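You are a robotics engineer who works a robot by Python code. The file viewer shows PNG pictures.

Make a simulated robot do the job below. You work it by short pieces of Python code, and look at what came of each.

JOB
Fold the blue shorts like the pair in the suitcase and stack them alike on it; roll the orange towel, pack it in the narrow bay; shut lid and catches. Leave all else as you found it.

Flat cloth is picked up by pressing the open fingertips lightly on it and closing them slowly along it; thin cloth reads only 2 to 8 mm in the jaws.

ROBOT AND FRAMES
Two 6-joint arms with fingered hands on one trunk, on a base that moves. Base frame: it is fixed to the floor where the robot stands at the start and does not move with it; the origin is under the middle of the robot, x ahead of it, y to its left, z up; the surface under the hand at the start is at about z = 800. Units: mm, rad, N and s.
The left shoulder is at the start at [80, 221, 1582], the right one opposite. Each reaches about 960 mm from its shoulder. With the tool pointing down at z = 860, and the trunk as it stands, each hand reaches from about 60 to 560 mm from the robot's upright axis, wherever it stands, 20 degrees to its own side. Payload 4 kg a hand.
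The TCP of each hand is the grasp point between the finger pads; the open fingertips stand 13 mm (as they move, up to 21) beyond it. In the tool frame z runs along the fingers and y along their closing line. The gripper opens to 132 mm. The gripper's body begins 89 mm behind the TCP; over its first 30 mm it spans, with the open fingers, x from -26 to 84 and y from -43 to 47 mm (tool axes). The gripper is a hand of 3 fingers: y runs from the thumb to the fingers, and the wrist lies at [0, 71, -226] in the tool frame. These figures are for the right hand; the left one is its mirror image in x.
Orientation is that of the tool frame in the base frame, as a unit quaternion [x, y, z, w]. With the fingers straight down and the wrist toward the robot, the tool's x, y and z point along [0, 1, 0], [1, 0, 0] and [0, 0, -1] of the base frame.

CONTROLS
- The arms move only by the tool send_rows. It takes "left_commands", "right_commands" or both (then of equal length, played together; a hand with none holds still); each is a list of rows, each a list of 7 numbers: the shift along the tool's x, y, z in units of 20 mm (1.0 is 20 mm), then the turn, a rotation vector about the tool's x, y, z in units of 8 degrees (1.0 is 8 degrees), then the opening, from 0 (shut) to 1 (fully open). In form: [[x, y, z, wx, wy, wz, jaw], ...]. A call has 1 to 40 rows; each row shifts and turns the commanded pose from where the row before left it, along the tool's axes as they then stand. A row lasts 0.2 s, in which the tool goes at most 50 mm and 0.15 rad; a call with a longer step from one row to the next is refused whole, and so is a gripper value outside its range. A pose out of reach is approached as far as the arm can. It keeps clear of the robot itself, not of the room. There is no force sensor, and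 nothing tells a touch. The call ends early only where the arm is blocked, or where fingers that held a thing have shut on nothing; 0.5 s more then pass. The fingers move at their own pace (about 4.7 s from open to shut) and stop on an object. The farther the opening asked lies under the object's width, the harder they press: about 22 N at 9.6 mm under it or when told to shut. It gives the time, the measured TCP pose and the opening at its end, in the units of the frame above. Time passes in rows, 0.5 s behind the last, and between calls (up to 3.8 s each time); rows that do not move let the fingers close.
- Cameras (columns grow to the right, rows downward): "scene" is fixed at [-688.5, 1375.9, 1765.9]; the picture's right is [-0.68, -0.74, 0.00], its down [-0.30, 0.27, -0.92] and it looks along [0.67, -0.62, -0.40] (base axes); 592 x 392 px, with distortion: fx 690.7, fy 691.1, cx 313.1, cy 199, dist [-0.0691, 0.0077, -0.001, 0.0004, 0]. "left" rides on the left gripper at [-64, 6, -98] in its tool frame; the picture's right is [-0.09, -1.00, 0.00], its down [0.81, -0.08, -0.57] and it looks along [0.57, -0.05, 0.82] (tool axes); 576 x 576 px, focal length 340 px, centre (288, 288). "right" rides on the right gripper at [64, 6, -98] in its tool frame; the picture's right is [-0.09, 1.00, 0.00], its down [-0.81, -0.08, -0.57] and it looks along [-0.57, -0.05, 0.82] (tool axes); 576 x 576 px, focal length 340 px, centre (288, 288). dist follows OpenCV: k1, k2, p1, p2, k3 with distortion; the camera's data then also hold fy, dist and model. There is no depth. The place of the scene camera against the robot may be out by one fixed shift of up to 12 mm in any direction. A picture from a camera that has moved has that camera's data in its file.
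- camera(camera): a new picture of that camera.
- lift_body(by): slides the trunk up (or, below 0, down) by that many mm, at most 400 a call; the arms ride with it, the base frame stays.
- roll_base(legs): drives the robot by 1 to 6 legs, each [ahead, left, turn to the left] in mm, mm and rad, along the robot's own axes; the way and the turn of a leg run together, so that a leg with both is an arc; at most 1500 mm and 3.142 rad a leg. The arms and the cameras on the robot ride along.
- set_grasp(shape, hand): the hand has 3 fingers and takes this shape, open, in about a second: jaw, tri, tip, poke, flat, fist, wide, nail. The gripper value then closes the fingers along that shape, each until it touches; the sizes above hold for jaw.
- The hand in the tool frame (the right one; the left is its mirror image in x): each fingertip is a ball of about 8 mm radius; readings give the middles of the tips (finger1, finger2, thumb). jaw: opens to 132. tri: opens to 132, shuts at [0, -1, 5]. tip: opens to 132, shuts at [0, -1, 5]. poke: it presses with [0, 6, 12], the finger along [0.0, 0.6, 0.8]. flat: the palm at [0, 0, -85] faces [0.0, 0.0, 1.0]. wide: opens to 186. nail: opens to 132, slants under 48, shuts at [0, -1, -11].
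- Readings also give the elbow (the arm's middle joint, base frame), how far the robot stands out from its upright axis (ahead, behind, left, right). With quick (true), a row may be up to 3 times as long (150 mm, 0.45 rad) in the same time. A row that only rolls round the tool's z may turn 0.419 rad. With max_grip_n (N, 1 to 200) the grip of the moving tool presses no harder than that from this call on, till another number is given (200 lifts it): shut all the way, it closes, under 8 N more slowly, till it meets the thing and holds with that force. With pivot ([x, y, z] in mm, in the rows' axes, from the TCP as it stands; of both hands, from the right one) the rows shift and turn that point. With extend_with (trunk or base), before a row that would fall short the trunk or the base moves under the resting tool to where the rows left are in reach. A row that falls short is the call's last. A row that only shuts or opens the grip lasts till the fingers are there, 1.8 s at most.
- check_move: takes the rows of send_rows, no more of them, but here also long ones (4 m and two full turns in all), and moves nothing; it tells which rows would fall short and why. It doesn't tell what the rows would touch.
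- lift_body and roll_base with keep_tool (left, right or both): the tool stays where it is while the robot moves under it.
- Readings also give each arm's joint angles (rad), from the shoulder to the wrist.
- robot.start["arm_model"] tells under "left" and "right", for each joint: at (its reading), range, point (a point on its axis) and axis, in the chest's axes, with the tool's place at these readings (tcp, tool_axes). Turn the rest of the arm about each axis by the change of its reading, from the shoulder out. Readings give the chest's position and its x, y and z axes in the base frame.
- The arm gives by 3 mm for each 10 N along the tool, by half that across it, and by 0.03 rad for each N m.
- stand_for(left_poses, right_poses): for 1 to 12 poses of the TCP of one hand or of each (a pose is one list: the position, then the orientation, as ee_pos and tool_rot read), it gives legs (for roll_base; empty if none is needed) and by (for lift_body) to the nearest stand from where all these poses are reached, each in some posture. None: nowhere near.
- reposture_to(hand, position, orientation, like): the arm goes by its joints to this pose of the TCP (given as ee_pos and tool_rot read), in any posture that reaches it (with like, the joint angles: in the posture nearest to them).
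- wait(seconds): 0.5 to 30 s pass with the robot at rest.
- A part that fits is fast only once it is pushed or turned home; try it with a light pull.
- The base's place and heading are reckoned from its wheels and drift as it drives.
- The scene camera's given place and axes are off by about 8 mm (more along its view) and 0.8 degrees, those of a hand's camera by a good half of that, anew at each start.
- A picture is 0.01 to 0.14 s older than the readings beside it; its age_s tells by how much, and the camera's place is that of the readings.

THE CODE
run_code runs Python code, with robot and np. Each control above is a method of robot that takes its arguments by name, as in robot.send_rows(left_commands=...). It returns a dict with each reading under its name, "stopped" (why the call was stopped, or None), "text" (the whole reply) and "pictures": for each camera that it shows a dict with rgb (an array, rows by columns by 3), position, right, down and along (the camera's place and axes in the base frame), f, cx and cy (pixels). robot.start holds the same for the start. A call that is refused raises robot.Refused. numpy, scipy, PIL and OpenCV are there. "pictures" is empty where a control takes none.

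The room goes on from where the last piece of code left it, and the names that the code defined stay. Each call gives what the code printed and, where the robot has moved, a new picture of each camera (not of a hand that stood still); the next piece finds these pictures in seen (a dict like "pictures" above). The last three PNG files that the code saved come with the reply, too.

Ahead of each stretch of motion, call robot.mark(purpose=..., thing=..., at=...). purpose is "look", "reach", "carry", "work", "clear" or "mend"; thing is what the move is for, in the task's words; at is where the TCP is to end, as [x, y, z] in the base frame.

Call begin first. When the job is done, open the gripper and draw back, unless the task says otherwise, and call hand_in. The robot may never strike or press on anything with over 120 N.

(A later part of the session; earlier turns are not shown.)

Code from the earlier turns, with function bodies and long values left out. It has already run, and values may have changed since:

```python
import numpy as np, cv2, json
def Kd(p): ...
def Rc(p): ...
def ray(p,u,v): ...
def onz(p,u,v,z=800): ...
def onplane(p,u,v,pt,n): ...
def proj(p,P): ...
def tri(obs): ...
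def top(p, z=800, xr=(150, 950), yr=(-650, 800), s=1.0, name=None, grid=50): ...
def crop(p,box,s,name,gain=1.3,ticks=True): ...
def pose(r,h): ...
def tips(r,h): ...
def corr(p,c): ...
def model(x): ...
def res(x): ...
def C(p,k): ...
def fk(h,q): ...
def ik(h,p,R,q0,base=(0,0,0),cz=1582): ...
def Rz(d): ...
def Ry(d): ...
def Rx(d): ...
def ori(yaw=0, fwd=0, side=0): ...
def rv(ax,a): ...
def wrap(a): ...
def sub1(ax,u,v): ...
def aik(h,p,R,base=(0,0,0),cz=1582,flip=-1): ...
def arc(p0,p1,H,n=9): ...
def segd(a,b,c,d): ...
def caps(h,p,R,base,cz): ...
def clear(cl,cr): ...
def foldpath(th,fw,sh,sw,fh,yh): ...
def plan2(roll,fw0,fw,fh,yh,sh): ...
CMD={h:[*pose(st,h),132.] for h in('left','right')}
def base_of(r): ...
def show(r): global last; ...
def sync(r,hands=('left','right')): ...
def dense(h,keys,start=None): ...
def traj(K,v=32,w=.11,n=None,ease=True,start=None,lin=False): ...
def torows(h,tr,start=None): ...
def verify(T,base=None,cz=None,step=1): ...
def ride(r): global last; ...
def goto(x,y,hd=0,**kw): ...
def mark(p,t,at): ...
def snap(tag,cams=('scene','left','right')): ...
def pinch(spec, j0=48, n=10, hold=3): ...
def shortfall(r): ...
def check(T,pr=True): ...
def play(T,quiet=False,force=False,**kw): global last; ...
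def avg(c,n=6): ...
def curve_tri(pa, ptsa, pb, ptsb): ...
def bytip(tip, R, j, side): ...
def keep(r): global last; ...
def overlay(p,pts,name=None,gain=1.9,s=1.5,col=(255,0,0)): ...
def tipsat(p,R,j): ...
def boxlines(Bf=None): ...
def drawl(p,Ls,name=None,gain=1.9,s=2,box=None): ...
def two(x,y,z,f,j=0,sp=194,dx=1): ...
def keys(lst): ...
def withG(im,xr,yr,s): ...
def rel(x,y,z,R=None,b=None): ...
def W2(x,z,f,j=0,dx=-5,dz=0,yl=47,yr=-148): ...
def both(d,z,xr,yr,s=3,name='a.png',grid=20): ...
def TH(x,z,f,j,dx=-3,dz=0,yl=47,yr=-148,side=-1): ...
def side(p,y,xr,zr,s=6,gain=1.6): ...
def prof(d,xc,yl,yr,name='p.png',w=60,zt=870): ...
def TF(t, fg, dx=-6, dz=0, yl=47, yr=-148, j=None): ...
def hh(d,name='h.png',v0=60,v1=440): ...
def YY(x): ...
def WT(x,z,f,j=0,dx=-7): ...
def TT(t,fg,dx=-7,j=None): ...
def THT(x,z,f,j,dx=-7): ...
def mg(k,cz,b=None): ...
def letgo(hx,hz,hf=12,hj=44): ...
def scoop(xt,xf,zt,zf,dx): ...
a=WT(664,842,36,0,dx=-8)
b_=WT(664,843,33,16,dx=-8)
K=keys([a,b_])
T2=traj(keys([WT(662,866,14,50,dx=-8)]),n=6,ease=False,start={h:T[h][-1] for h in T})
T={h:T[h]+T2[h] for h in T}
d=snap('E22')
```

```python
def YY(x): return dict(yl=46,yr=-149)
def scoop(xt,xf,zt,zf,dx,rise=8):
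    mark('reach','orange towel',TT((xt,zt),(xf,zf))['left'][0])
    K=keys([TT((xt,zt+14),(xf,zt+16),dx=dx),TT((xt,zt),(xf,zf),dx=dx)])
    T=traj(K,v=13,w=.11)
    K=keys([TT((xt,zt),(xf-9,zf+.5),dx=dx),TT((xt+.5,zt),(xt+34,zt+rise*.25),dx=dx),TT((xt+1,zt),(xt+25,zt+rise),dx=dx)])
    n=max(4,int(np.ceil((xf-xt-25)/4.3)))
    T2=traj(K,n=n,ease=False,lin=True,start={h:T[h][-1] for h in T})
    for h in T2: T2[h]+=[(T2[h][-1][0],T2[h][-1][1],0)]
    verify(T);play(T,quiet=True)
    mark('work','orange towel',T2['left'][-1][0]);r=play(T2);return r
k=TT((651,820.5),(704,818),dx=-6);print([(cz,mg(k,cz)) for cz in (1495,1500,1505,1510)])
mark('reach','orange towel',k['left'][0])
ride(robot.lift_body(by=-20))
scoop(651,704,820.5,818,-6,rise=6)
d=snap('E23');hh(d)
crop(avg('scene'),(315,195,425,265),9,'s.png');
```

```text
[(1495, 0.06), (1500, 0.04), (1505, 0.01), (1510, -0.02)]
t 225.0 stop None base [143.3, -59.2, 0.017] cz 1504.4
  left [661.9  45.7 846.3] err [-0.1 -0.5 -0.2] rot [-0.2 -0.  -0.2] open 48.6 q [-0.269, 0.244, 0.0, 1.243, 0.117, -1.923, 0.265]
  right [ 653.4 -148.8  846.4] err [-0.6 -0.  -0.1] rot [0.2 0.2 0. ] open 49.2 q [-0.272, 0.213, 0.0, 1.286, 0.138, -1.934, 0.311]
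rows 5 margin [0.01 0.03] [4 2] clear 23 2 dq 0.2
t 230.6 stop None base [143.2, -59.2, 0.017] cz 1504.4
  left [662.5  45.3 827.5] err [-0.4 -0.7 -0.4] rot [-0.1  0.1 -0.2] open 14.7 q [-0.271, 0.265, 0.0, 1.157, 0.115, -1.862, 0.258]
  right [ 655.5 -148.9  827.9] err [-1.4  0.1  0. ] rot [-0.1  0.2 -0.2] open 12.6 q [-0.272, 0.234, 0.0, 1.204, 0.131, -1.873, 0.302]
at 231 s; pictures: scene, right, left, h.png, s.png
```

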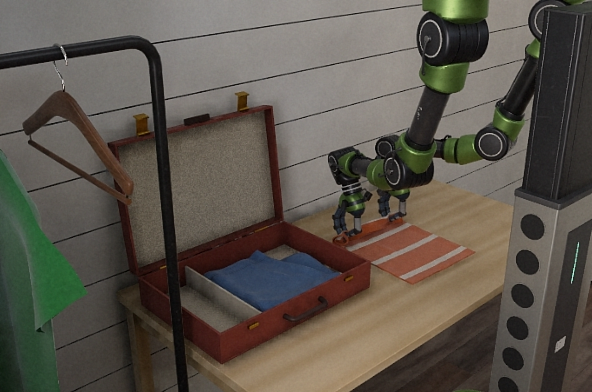

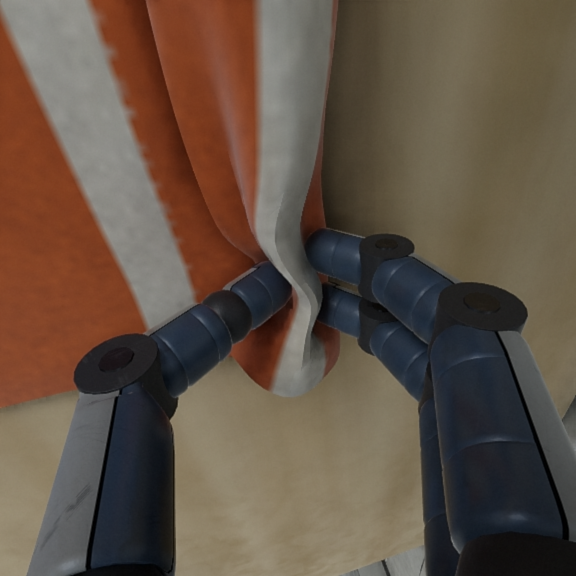

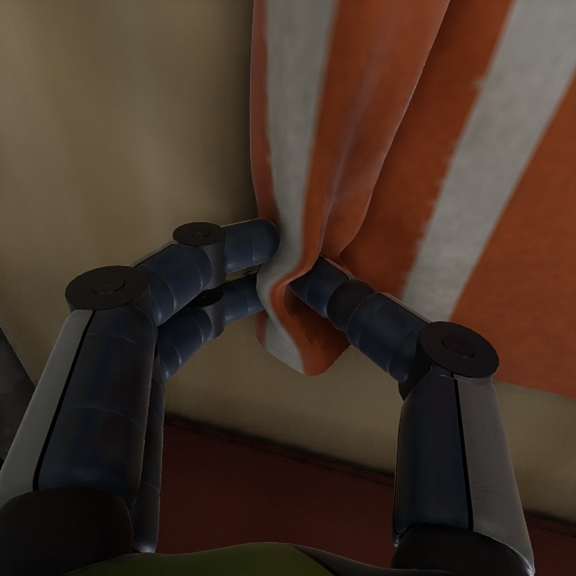

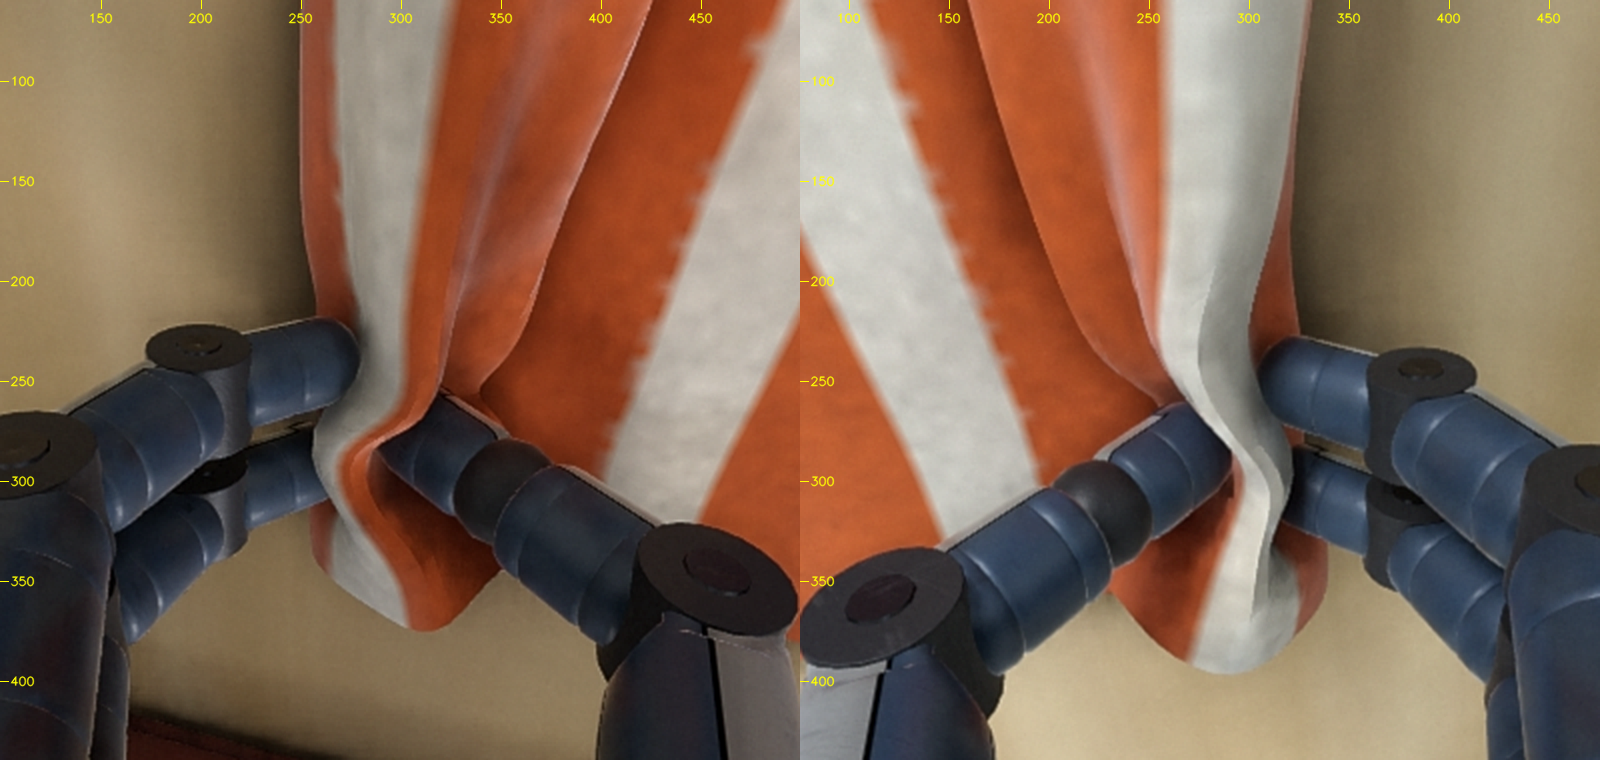

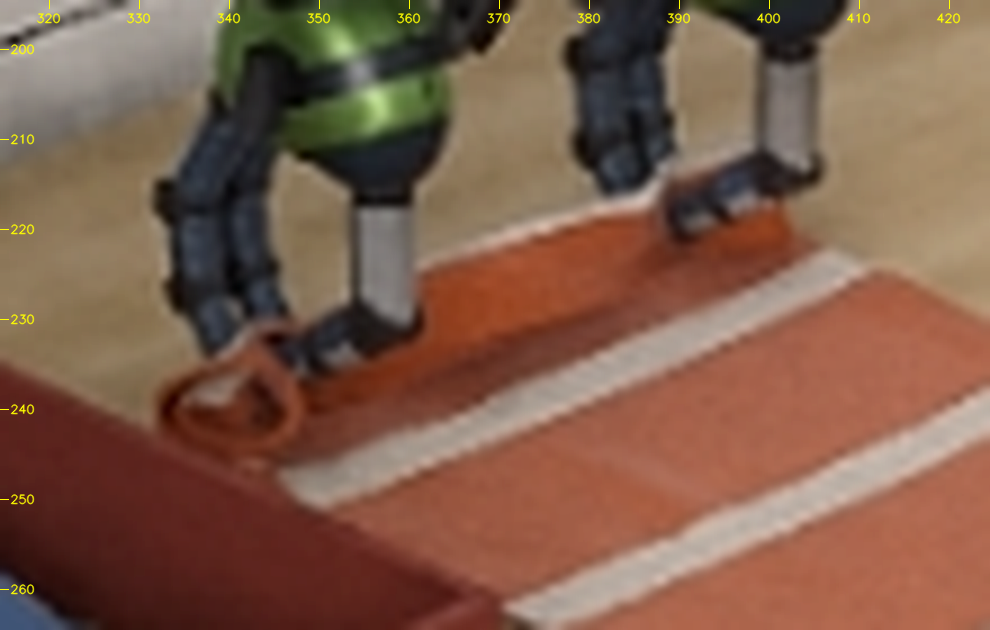

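```python
def letgo(hx,hz,hf=12,hj=44,dx=-2,j0=12):
    th=tipsat(*CMD['left'][:2],j0)[2];d0=CMD['right'][0][0]-CMD['left'][0][0]
    mark('clear','orange towel',THT(hx,hz,hf,hj)['left'][0])
    T=traj(keys([THT(th[0]-1,th[2],56,j0+14,dx=d0)]),n=3,ease=False,lin=True)
    K=keys([THT(th[0]-22,th[2]+.5,49,j0+25,dx=d0),THT(th[0]-28,th[2]+22,36,max(hj,44),dx=d0),THT(hx,hz,hf,hj,dx=dx)])
    T2=traj(K,v=15,w=.11,start={h:T[h][-1] for h in T})
    T={h:T[h]+T2[h] for h in T};verify(T);play(T)
mark('work','orange towel',(590,46,831))
K=keys([WT(655,845,33,dx=-5),WT(633,854,51,dx=-2),WT(608,845,60,dx=0),WT(590,831.5,58,dx=1)])
T=traj(K,v=13,w=.11);verify(T);play(T)
d0=snap('E24');crop(avg('scene'),(320,200,430,270),7,'s0.png');
letgo(598,856,19,46)
d=snap('E25')
both(d,815,(500,680),(-230,130),s=3,name='a.png')
crop(avg('scene'),(320,200,430,270),9,'s.png');
```

```text
rows 12 margin [0.17 0.16] [0 0] clear 23 8 dq 0.12
t 233.6 stop None base [143.3, -59.2, 0.017] cz 1504.4
  left [589.5  45.5 831.3] err [-0.5 -0.5 -0.2] rot [-0.   0.   0.3] open 12.9 q [-0.522, -0.309, 0.0, 1.62, -0.175, -1.038, 0.576]
  right [ 589.9 -148.9  831.6] err [-1.1  0.1  0.1] rot [-0.1 -0.  -0.1] open 11.7 q [-0.552, -0.307, 0.0, 1.618, -0.197, -1.051, 0.646]
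rows 11 margin [0.05 0.05] [10 10] clear 23 8 dq 0.16
t 236.5 stop None base [143.2, -59.2, 0.017] cz 1504.4
  left [624.6  45.5 870.1] err [-1.5 -0.5 -0.3] rot [ 0.  -0.1 -0. ] open 46.2 q [-0.305, 0.08, 0.0, 1.524, 0.11, -1.953, 0.312]
  right [ 622.7 -149.3  870. ] err [-1.4 -0.3 -0.4] rot [ 0.1 -0.   0.3] open 44.4 q [-0.307, 0.066, 0.0, 1.539, 0.124, -1.951, 0.346]
at 236 s; pictures: scene, right, left, s0.png, a.png, s.png
```

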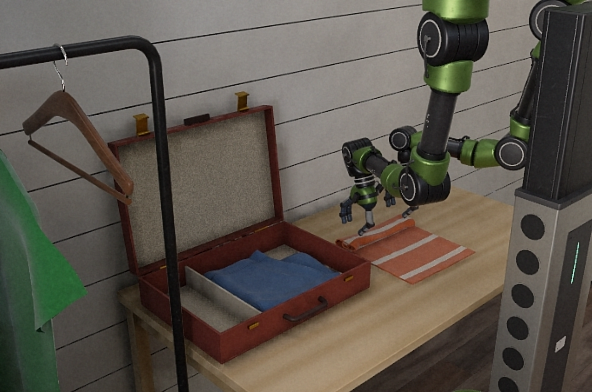

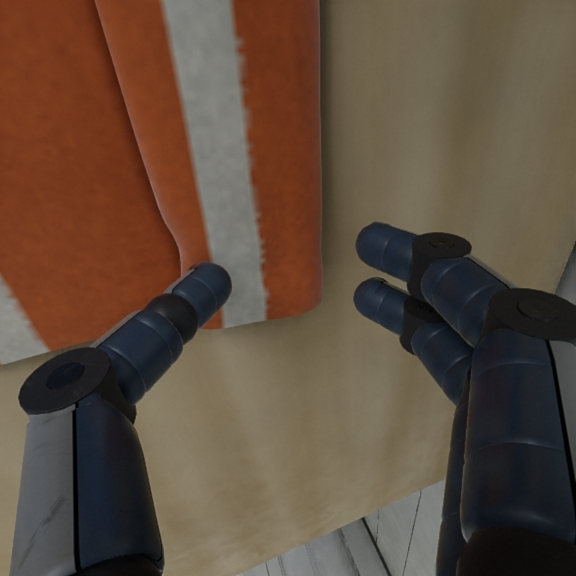

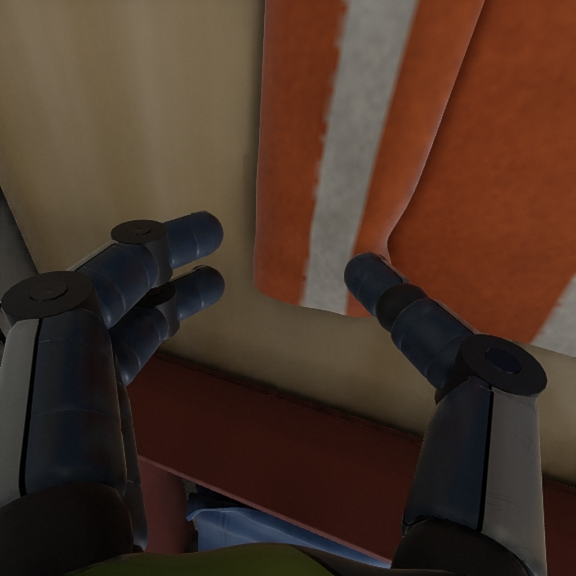

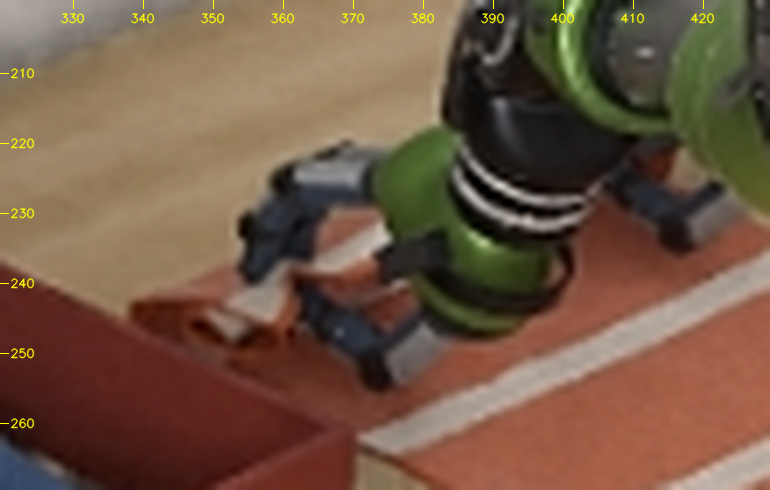

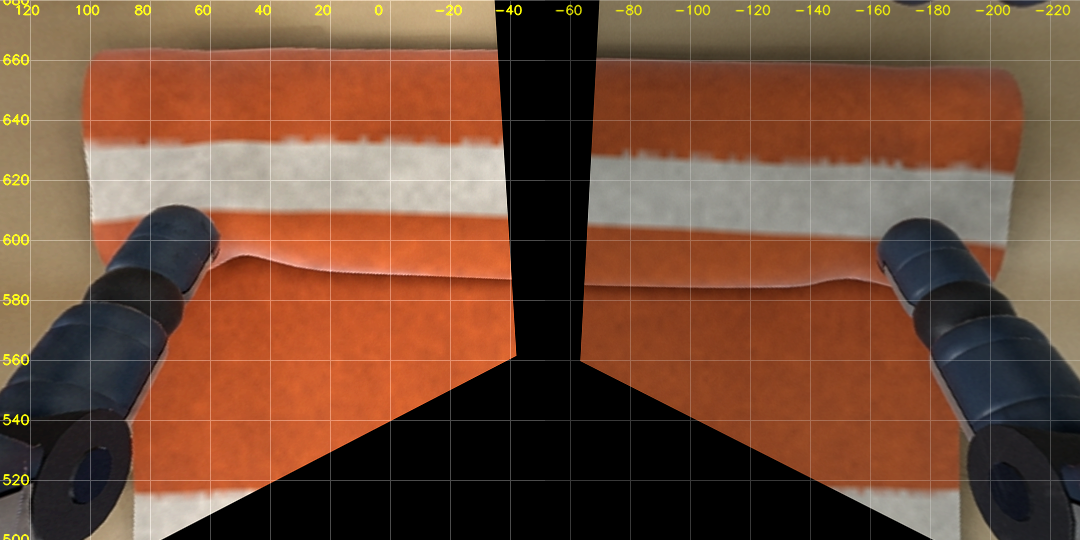

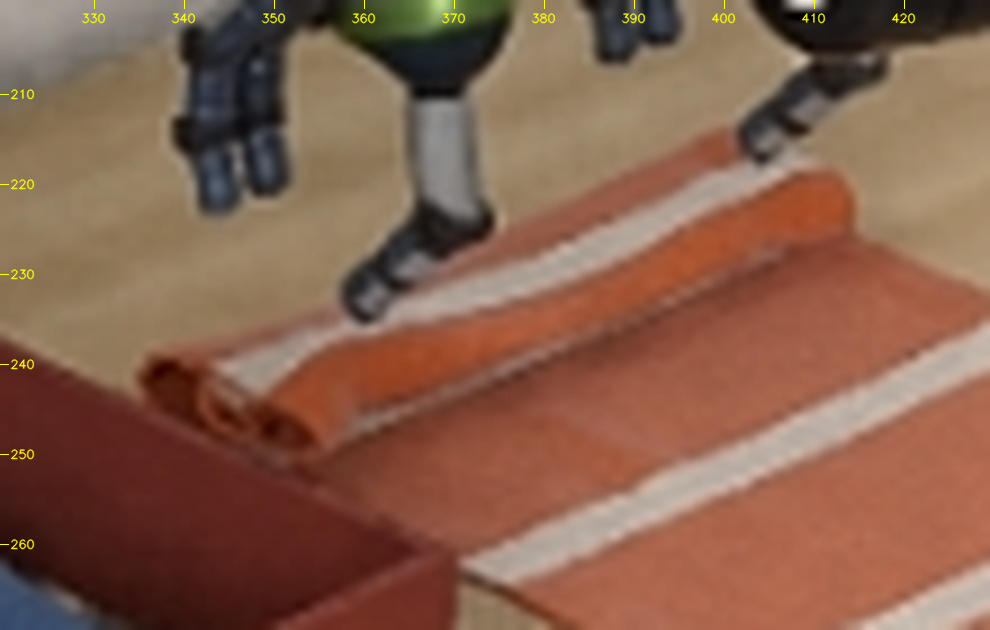

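```python
for k in (TT((627,821),(675,817.5),dx=-5),TT((627,835),(675,837),dx=-5)): print([(cz,mg(k,cz)) for cz in (1504,1510,1515,1520)])
scoop(626,675,820.5,817,-5,rise=2.5)
d=snap('E26');hh(d)
crop(avg('scene'),(315,195,425,265),9,'s.png');
```

```text
[(1504, 0.02), (1510, 0.05), (1515, 0.08), (1520, 0.05)]
[(1504, -0.02), (1510, -0.0), (1515, 0.01), (1520, 0.03)]
rows 6 margin [-0.01 -0.02] [2 3] clear 23 0 dq 0.18
CHECK: left hand would fall short: row 4 (row 4: joint 5 at its end (1 is at the shoulder); short by 9.0 mm and 0.087 rad; another posture of the arm reaches the last pose; with extend_with the robot looks for a place from which the rows are in reach) | right hand would fall short: row 3, 4 (row 3: joint 5 at its end (1 is at the shoulder); short by 4.0 mm and 0.052 rad; another posture of the arm reaches the last pose; wit
Traceback (most recent call last):
  File "code118", line 2, in <module>
    scoop(626,675,820.5,817,-5,rise=2.5)
    ~~~~~^^^^^^^^^^^^^^^^^^^^^^^^^^^^^^^
  File "code116", line 10, in scoop
    verify(T);play(T,quiet=True)
              ~~~~^^^^^^^^^^^^^^
  File "code26", line 14, in play
    if not force and not check(Ti): raise RuntimeError('not played')
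                                    ^^^^^^^^^^^^^^^^^^^^^^^^^^^^^^^^
RuntimeError: not played
at 236 s; pictures: scene
```

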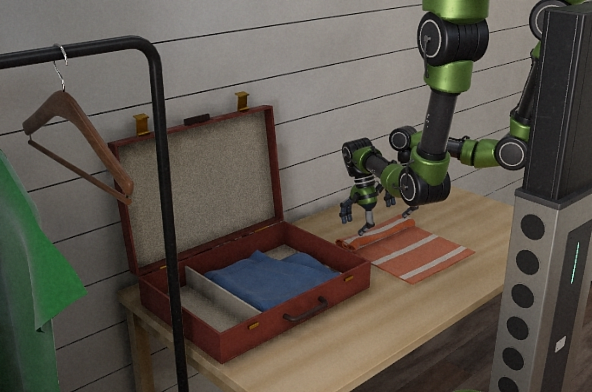

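```python
mark('reach','orange towel',(650,46,823))
keep(robot.lift_body(by=15,keep_tool='both'))
scoop(626,675,820.5,817,-5,rise=2.5)
d=snap('E26');hh(d)
crop(avg('scene'),(315,195,425,265),9,'s.png');
```

```text
t 237.5 stop None base [143.2, -59.2, 0.017] cz 1519.5
  left [625.9  45.5 869.4] err [-0.2 -0.5 -1. ] rot [ 0.  -0.1 -0. ] open 46.2 q [-0.305, 0.087, 0.0, 1.47, 0.106, -1.906, 0.307]
  right [ 623.5 -149.2  869.3] err [-0.6 -0.2 -1.1] rot [ 0.1 -0.   0.3] open 44.4 q [-0.307, 0.073, 0.0, 1.487, 0.12, -1.906, 0.34]
rows 6 margin [0.04 0.03] [2 2] clear 23 0 dq 0.21
t 241.9 stop None base [143.2, -59.2, 0.017] cz 1519.5
  left [638.3  46.  827.3] err [-0.2  0.   1.1] rot [0.  0.4 0. ] open 9.0 q [-0.264, 0.316, 0.0, 1.026, 0.147, -1.922, 0.257]
  right [ 633.9 -149.   827.8] err [0.4 0.  1.6] rot [ 0.   0.4 -0.2] open 9.6 q [-0.264, 0.288, 0.0, 1.066, 0.169, -1.93, 0.298]
at 242 s; pictures: scene, right, left, h.png, s.png
```

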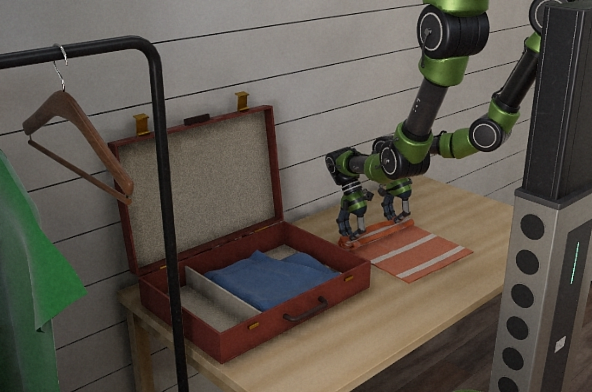

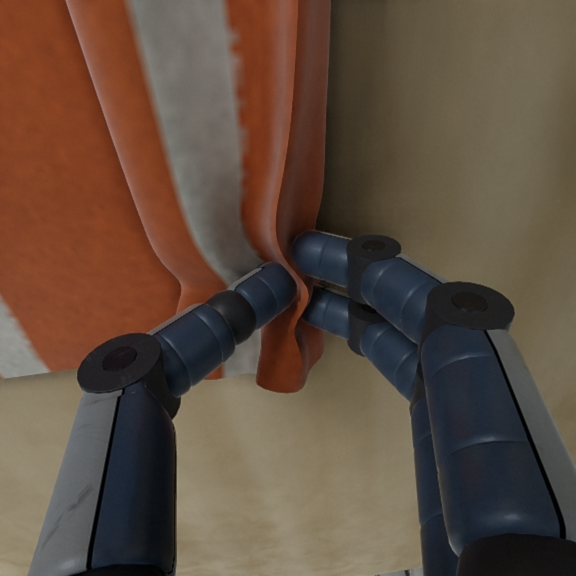

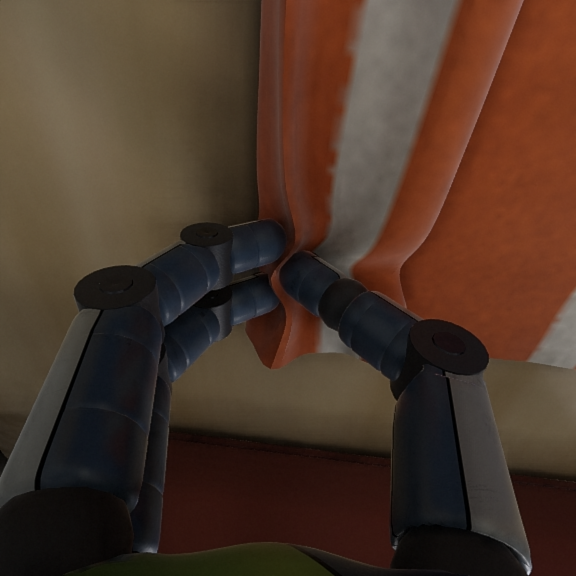

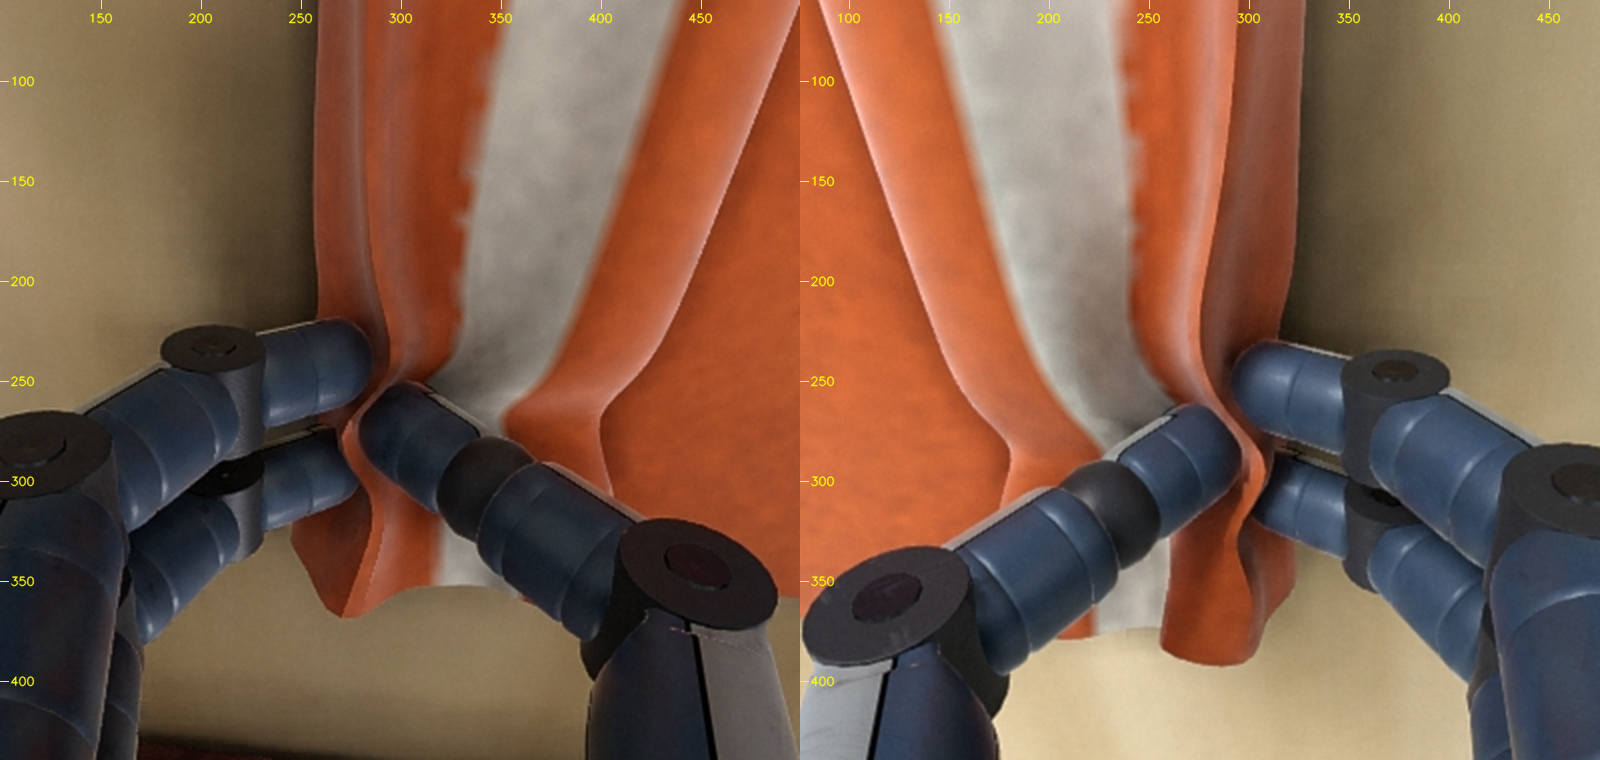

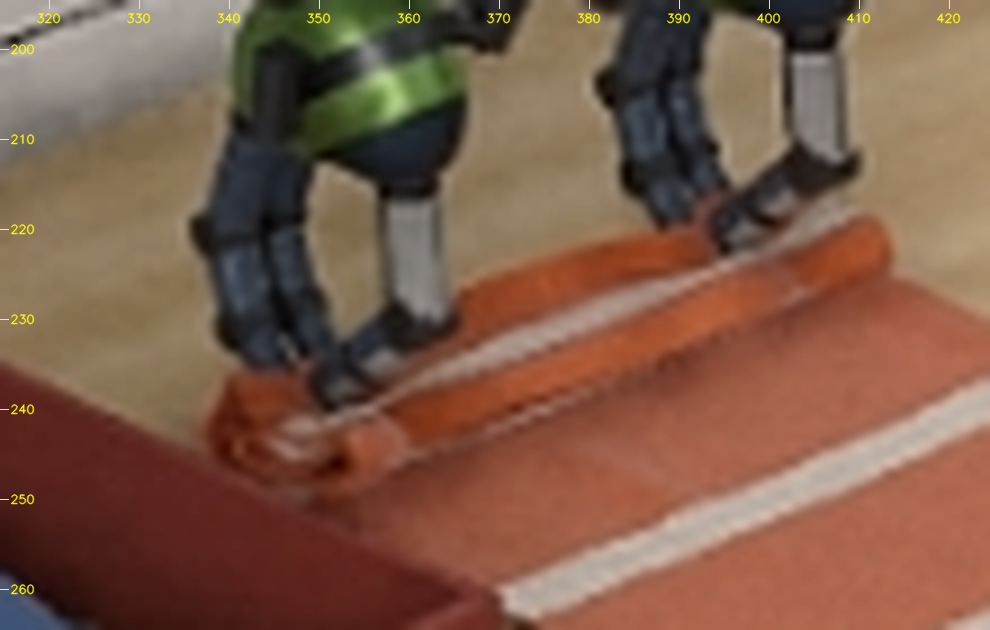

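```python
mark('work','orange towel',(594,46,831))
K=keys([WT(677,832,18,dx=-4),WT(668,850,34,dx=-4),WT(642,860,50,dx=-3),WT(612,850,60,dx=-3),WT(594,831.5,58,dx=-3)])
T=traj(K,v=14,w=.11);verify(T);r=play(T)
d0=snap('E27');crop(avg('scene'),(320,200,430,270),7,'s0.png');hh(d0)
```

```text
rows 14 margin [0.13 0.12] [0 0] clear 23 9 dq 0.13
t 245.3 stop None base [143.2, -59.2, 0.017] cz 1519.6
  left [593.9  45.9 832.3] err [-0.1 -0.1  0.8] rot [-0.1  0.  -0.3] open 8.7 q [-0.506, -0.286, 0.0, 1.559, -0.171, -0.998, 0.56]
  right [ 591.  -148.5  832.9] err [0.  0.5 1.4] rot [-0.2  0.1 -0.4] open 8.1 q [-0.552, -0.288, 0.0, 1.562, -0.201, -1.018, 0.656]
at 245 s; pictures: scene, right, left, s0.png, h.png
```

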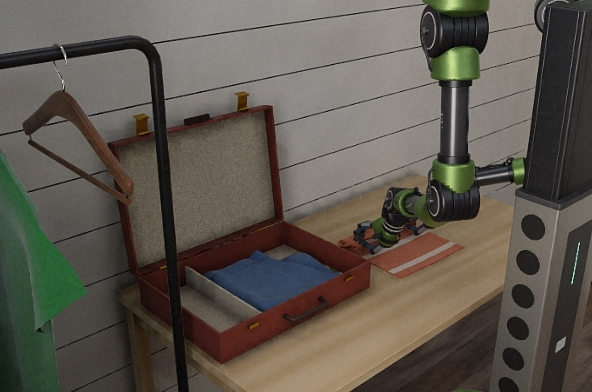

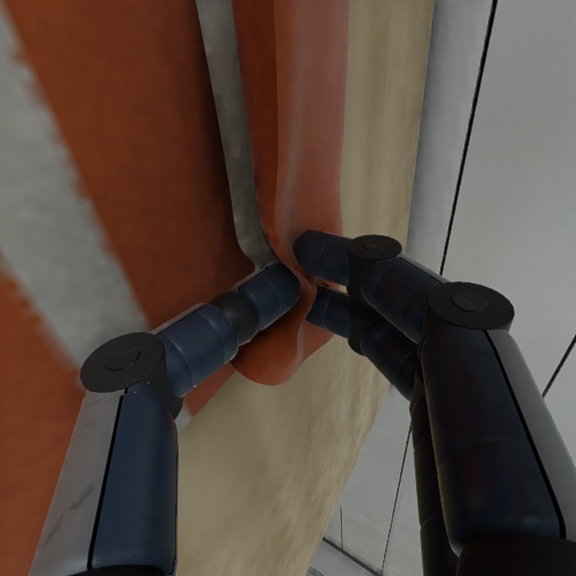

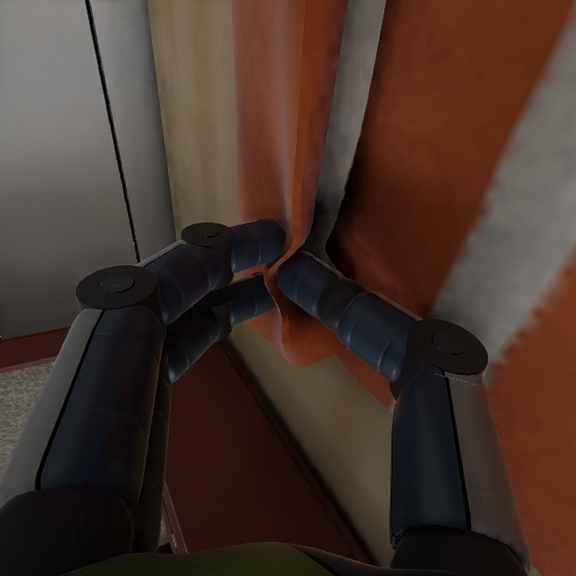

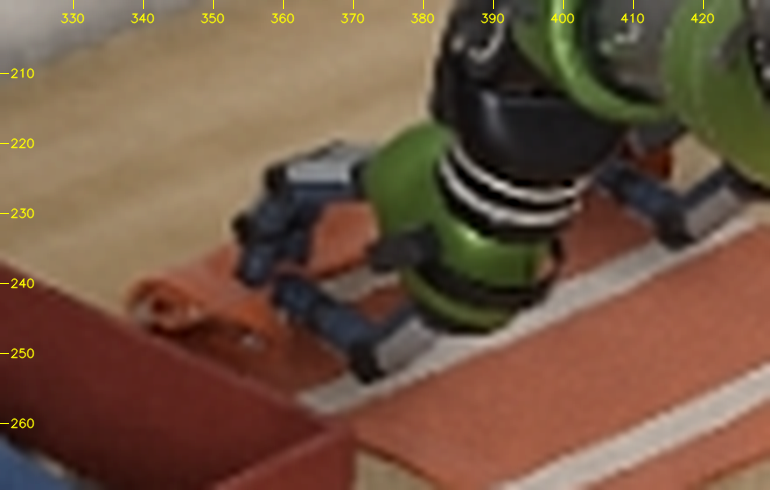

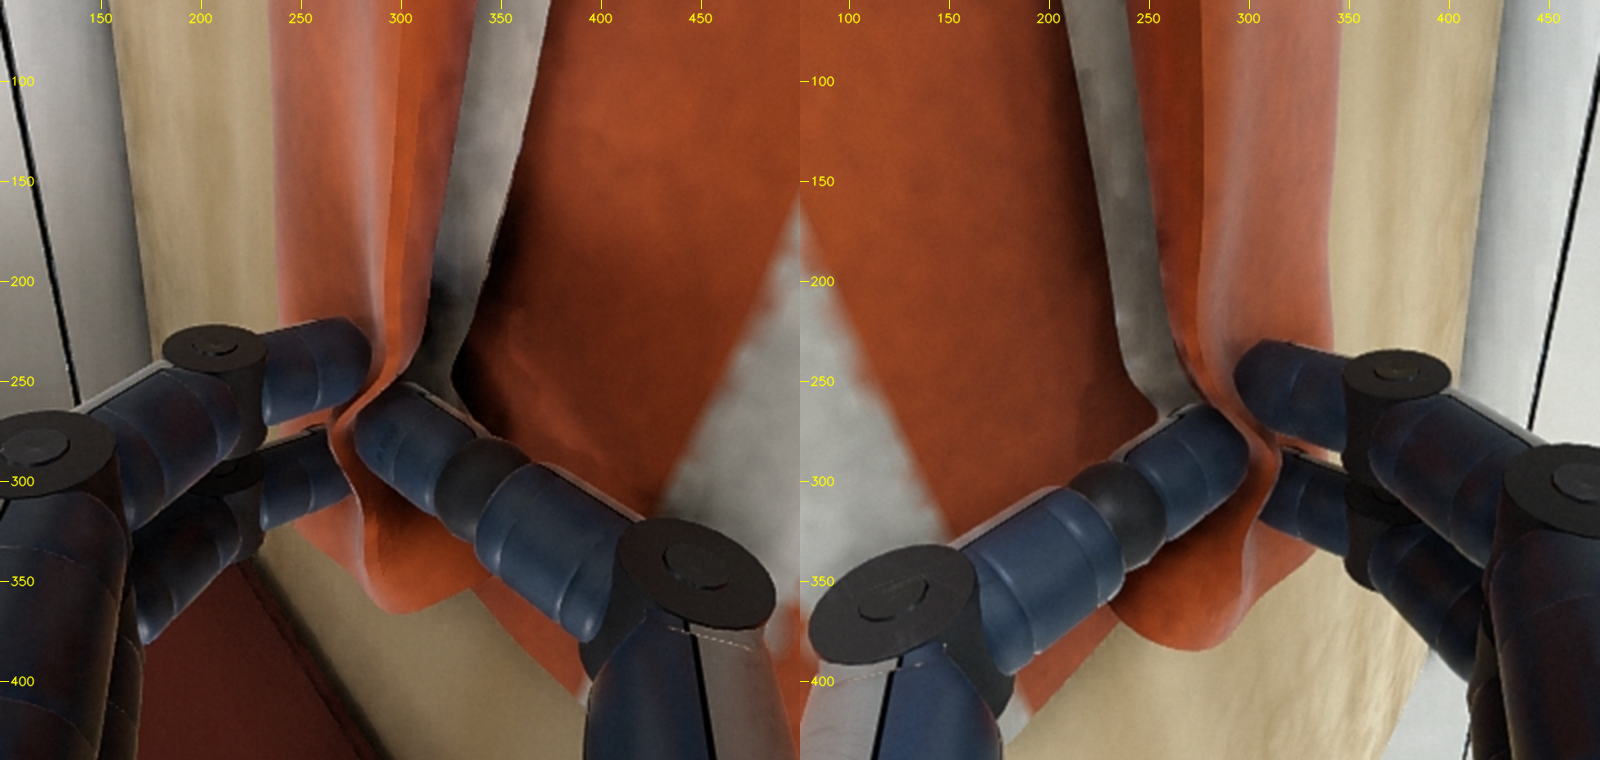

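```python
letgo(606,858,16,44,dx=-3,j0=9)
d=snap('E28')
both(d,815,(500,680),(-230,130),s=3,name='a.png')
prof(d,620,93,-199,w=70)
crop(avg('scene'),(320,200,430,270),9,'s.png');
```

```text
rows 12 margin [0.06 0.06] [11 11] clear 23 4 dq 0.15
t 248.4 stop None base [143.2, -59.2, 0.017] cz 1519.5
  left [633.4  45.6 871.3] err [-0.5 -0.4  0.6] rot [ 0.   0.1 -0.1] open 42.9 q [-0.291, 0.141, 0.0, 1.408, 0.119, -1.951, 0.293]
  right [ 630.7 -149.   871.9] err [-0.2  0.   1.2] rot [ 0.   0.1 -0.1] open 42.9 q [-0.293, 0.126, 0.0, 1.431, 0.134, -1.953, 0.337]
at 248 s; pictures: scene, right, left, a.png, p.png, s.png
```

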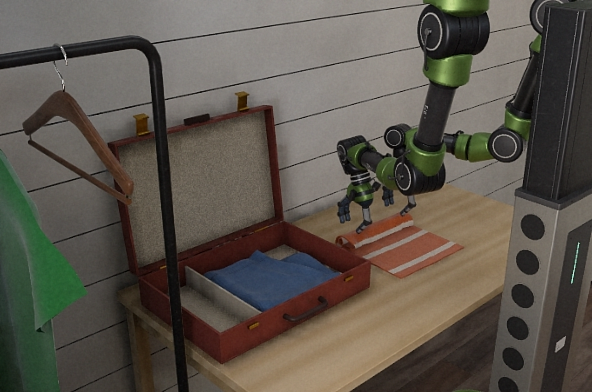

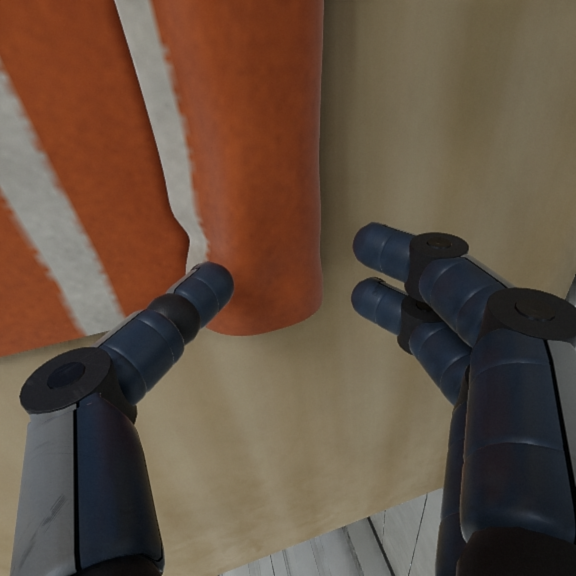

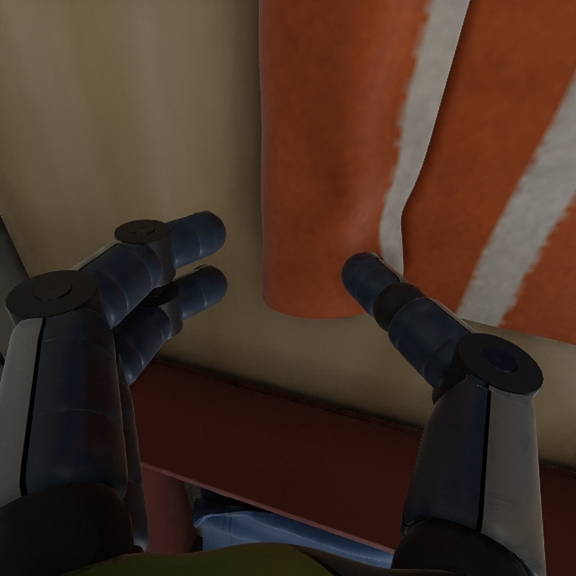

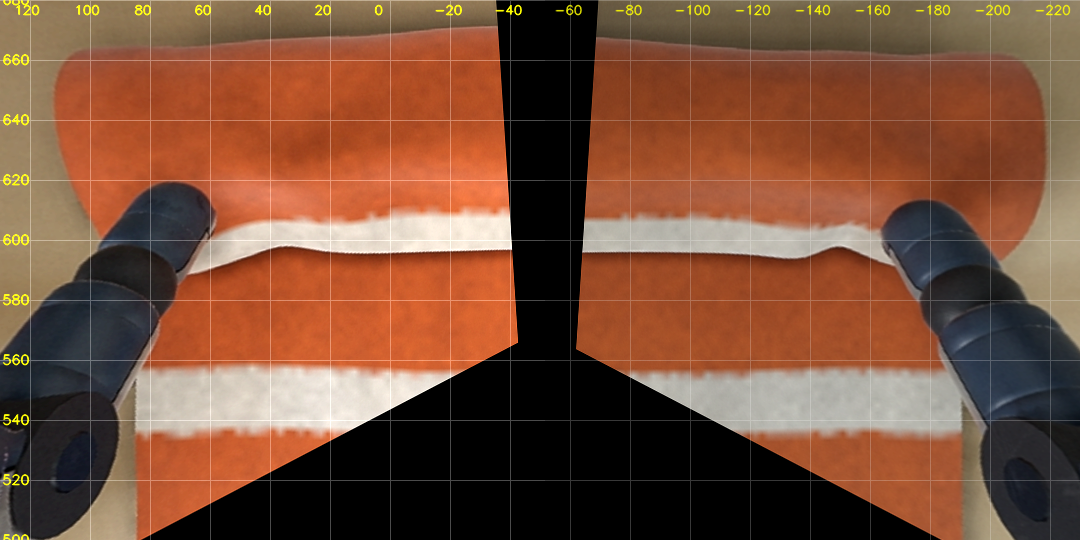

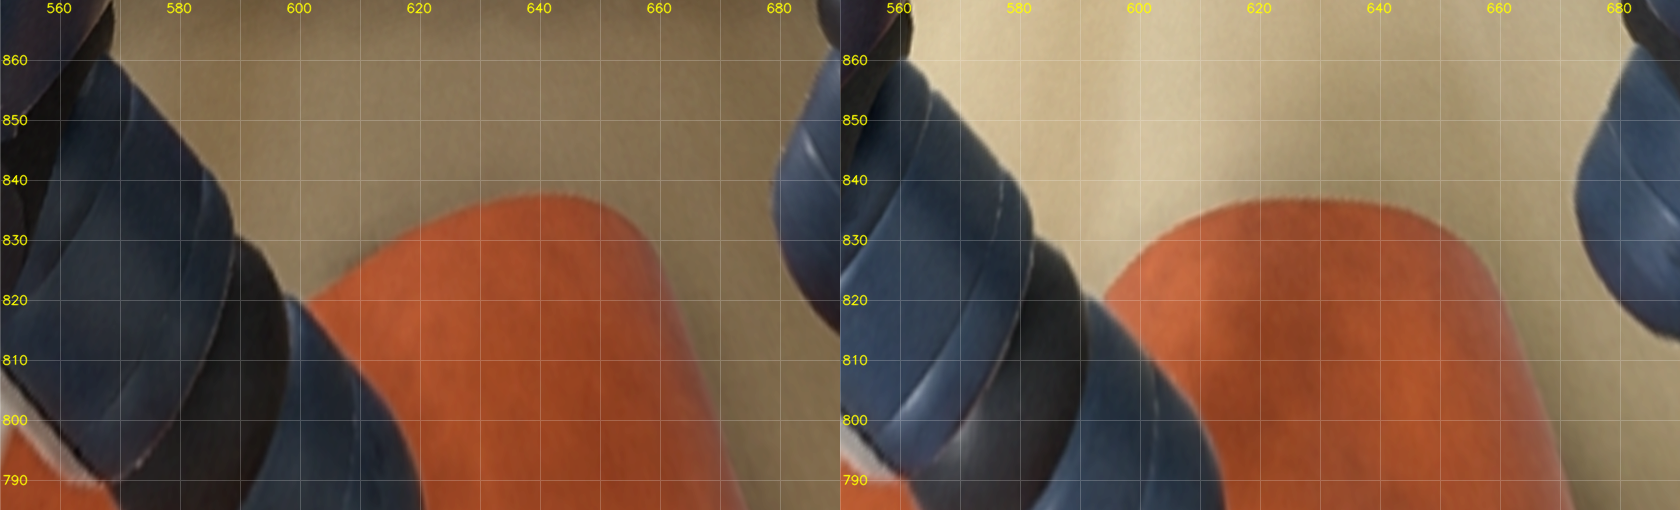

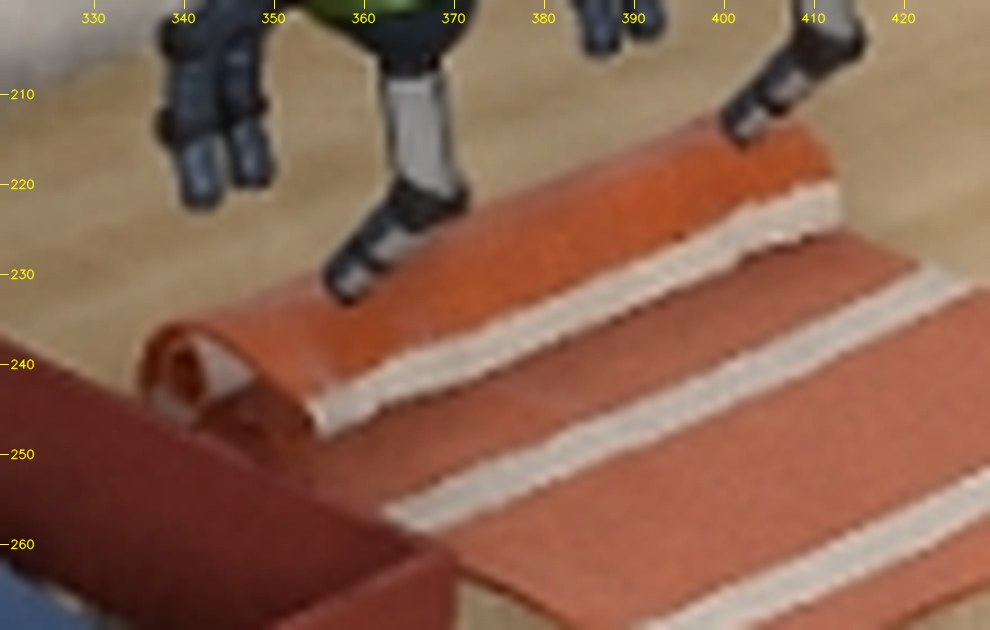

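```python
scoop(627,677,824,820,-3,rise=4)
d=snap('E29');hh(d)
crop(avg('scene'),(315,195,425,265),9,'s.png');
```

```text
rows 6 margin [0.03 0.02] [2 2] clear 23 0 dq 0.21
t 252.6 stop None base [143.2, -59.2, 0.017] cz 1519.5
  left [639.2  45.8 831.1] err [-0.1 -0.2  0.7] rot [ 0.   0.2 -0.1] open 13.5 q [-0.272, 0.264, 0.0, 1.119, 0.134, -1.901, 0.264]
  right [ 636.  -148.6  831.8] err [-0.3  0.4  1.4] rot [ 0.   0.2 -0.1] open 12.9 q [-0.272, 0.243, 0.0, 1.152, 0.155, -1.906, 0.304]
at 253 s; pictures: scene, right, left, h.png, s.png
```

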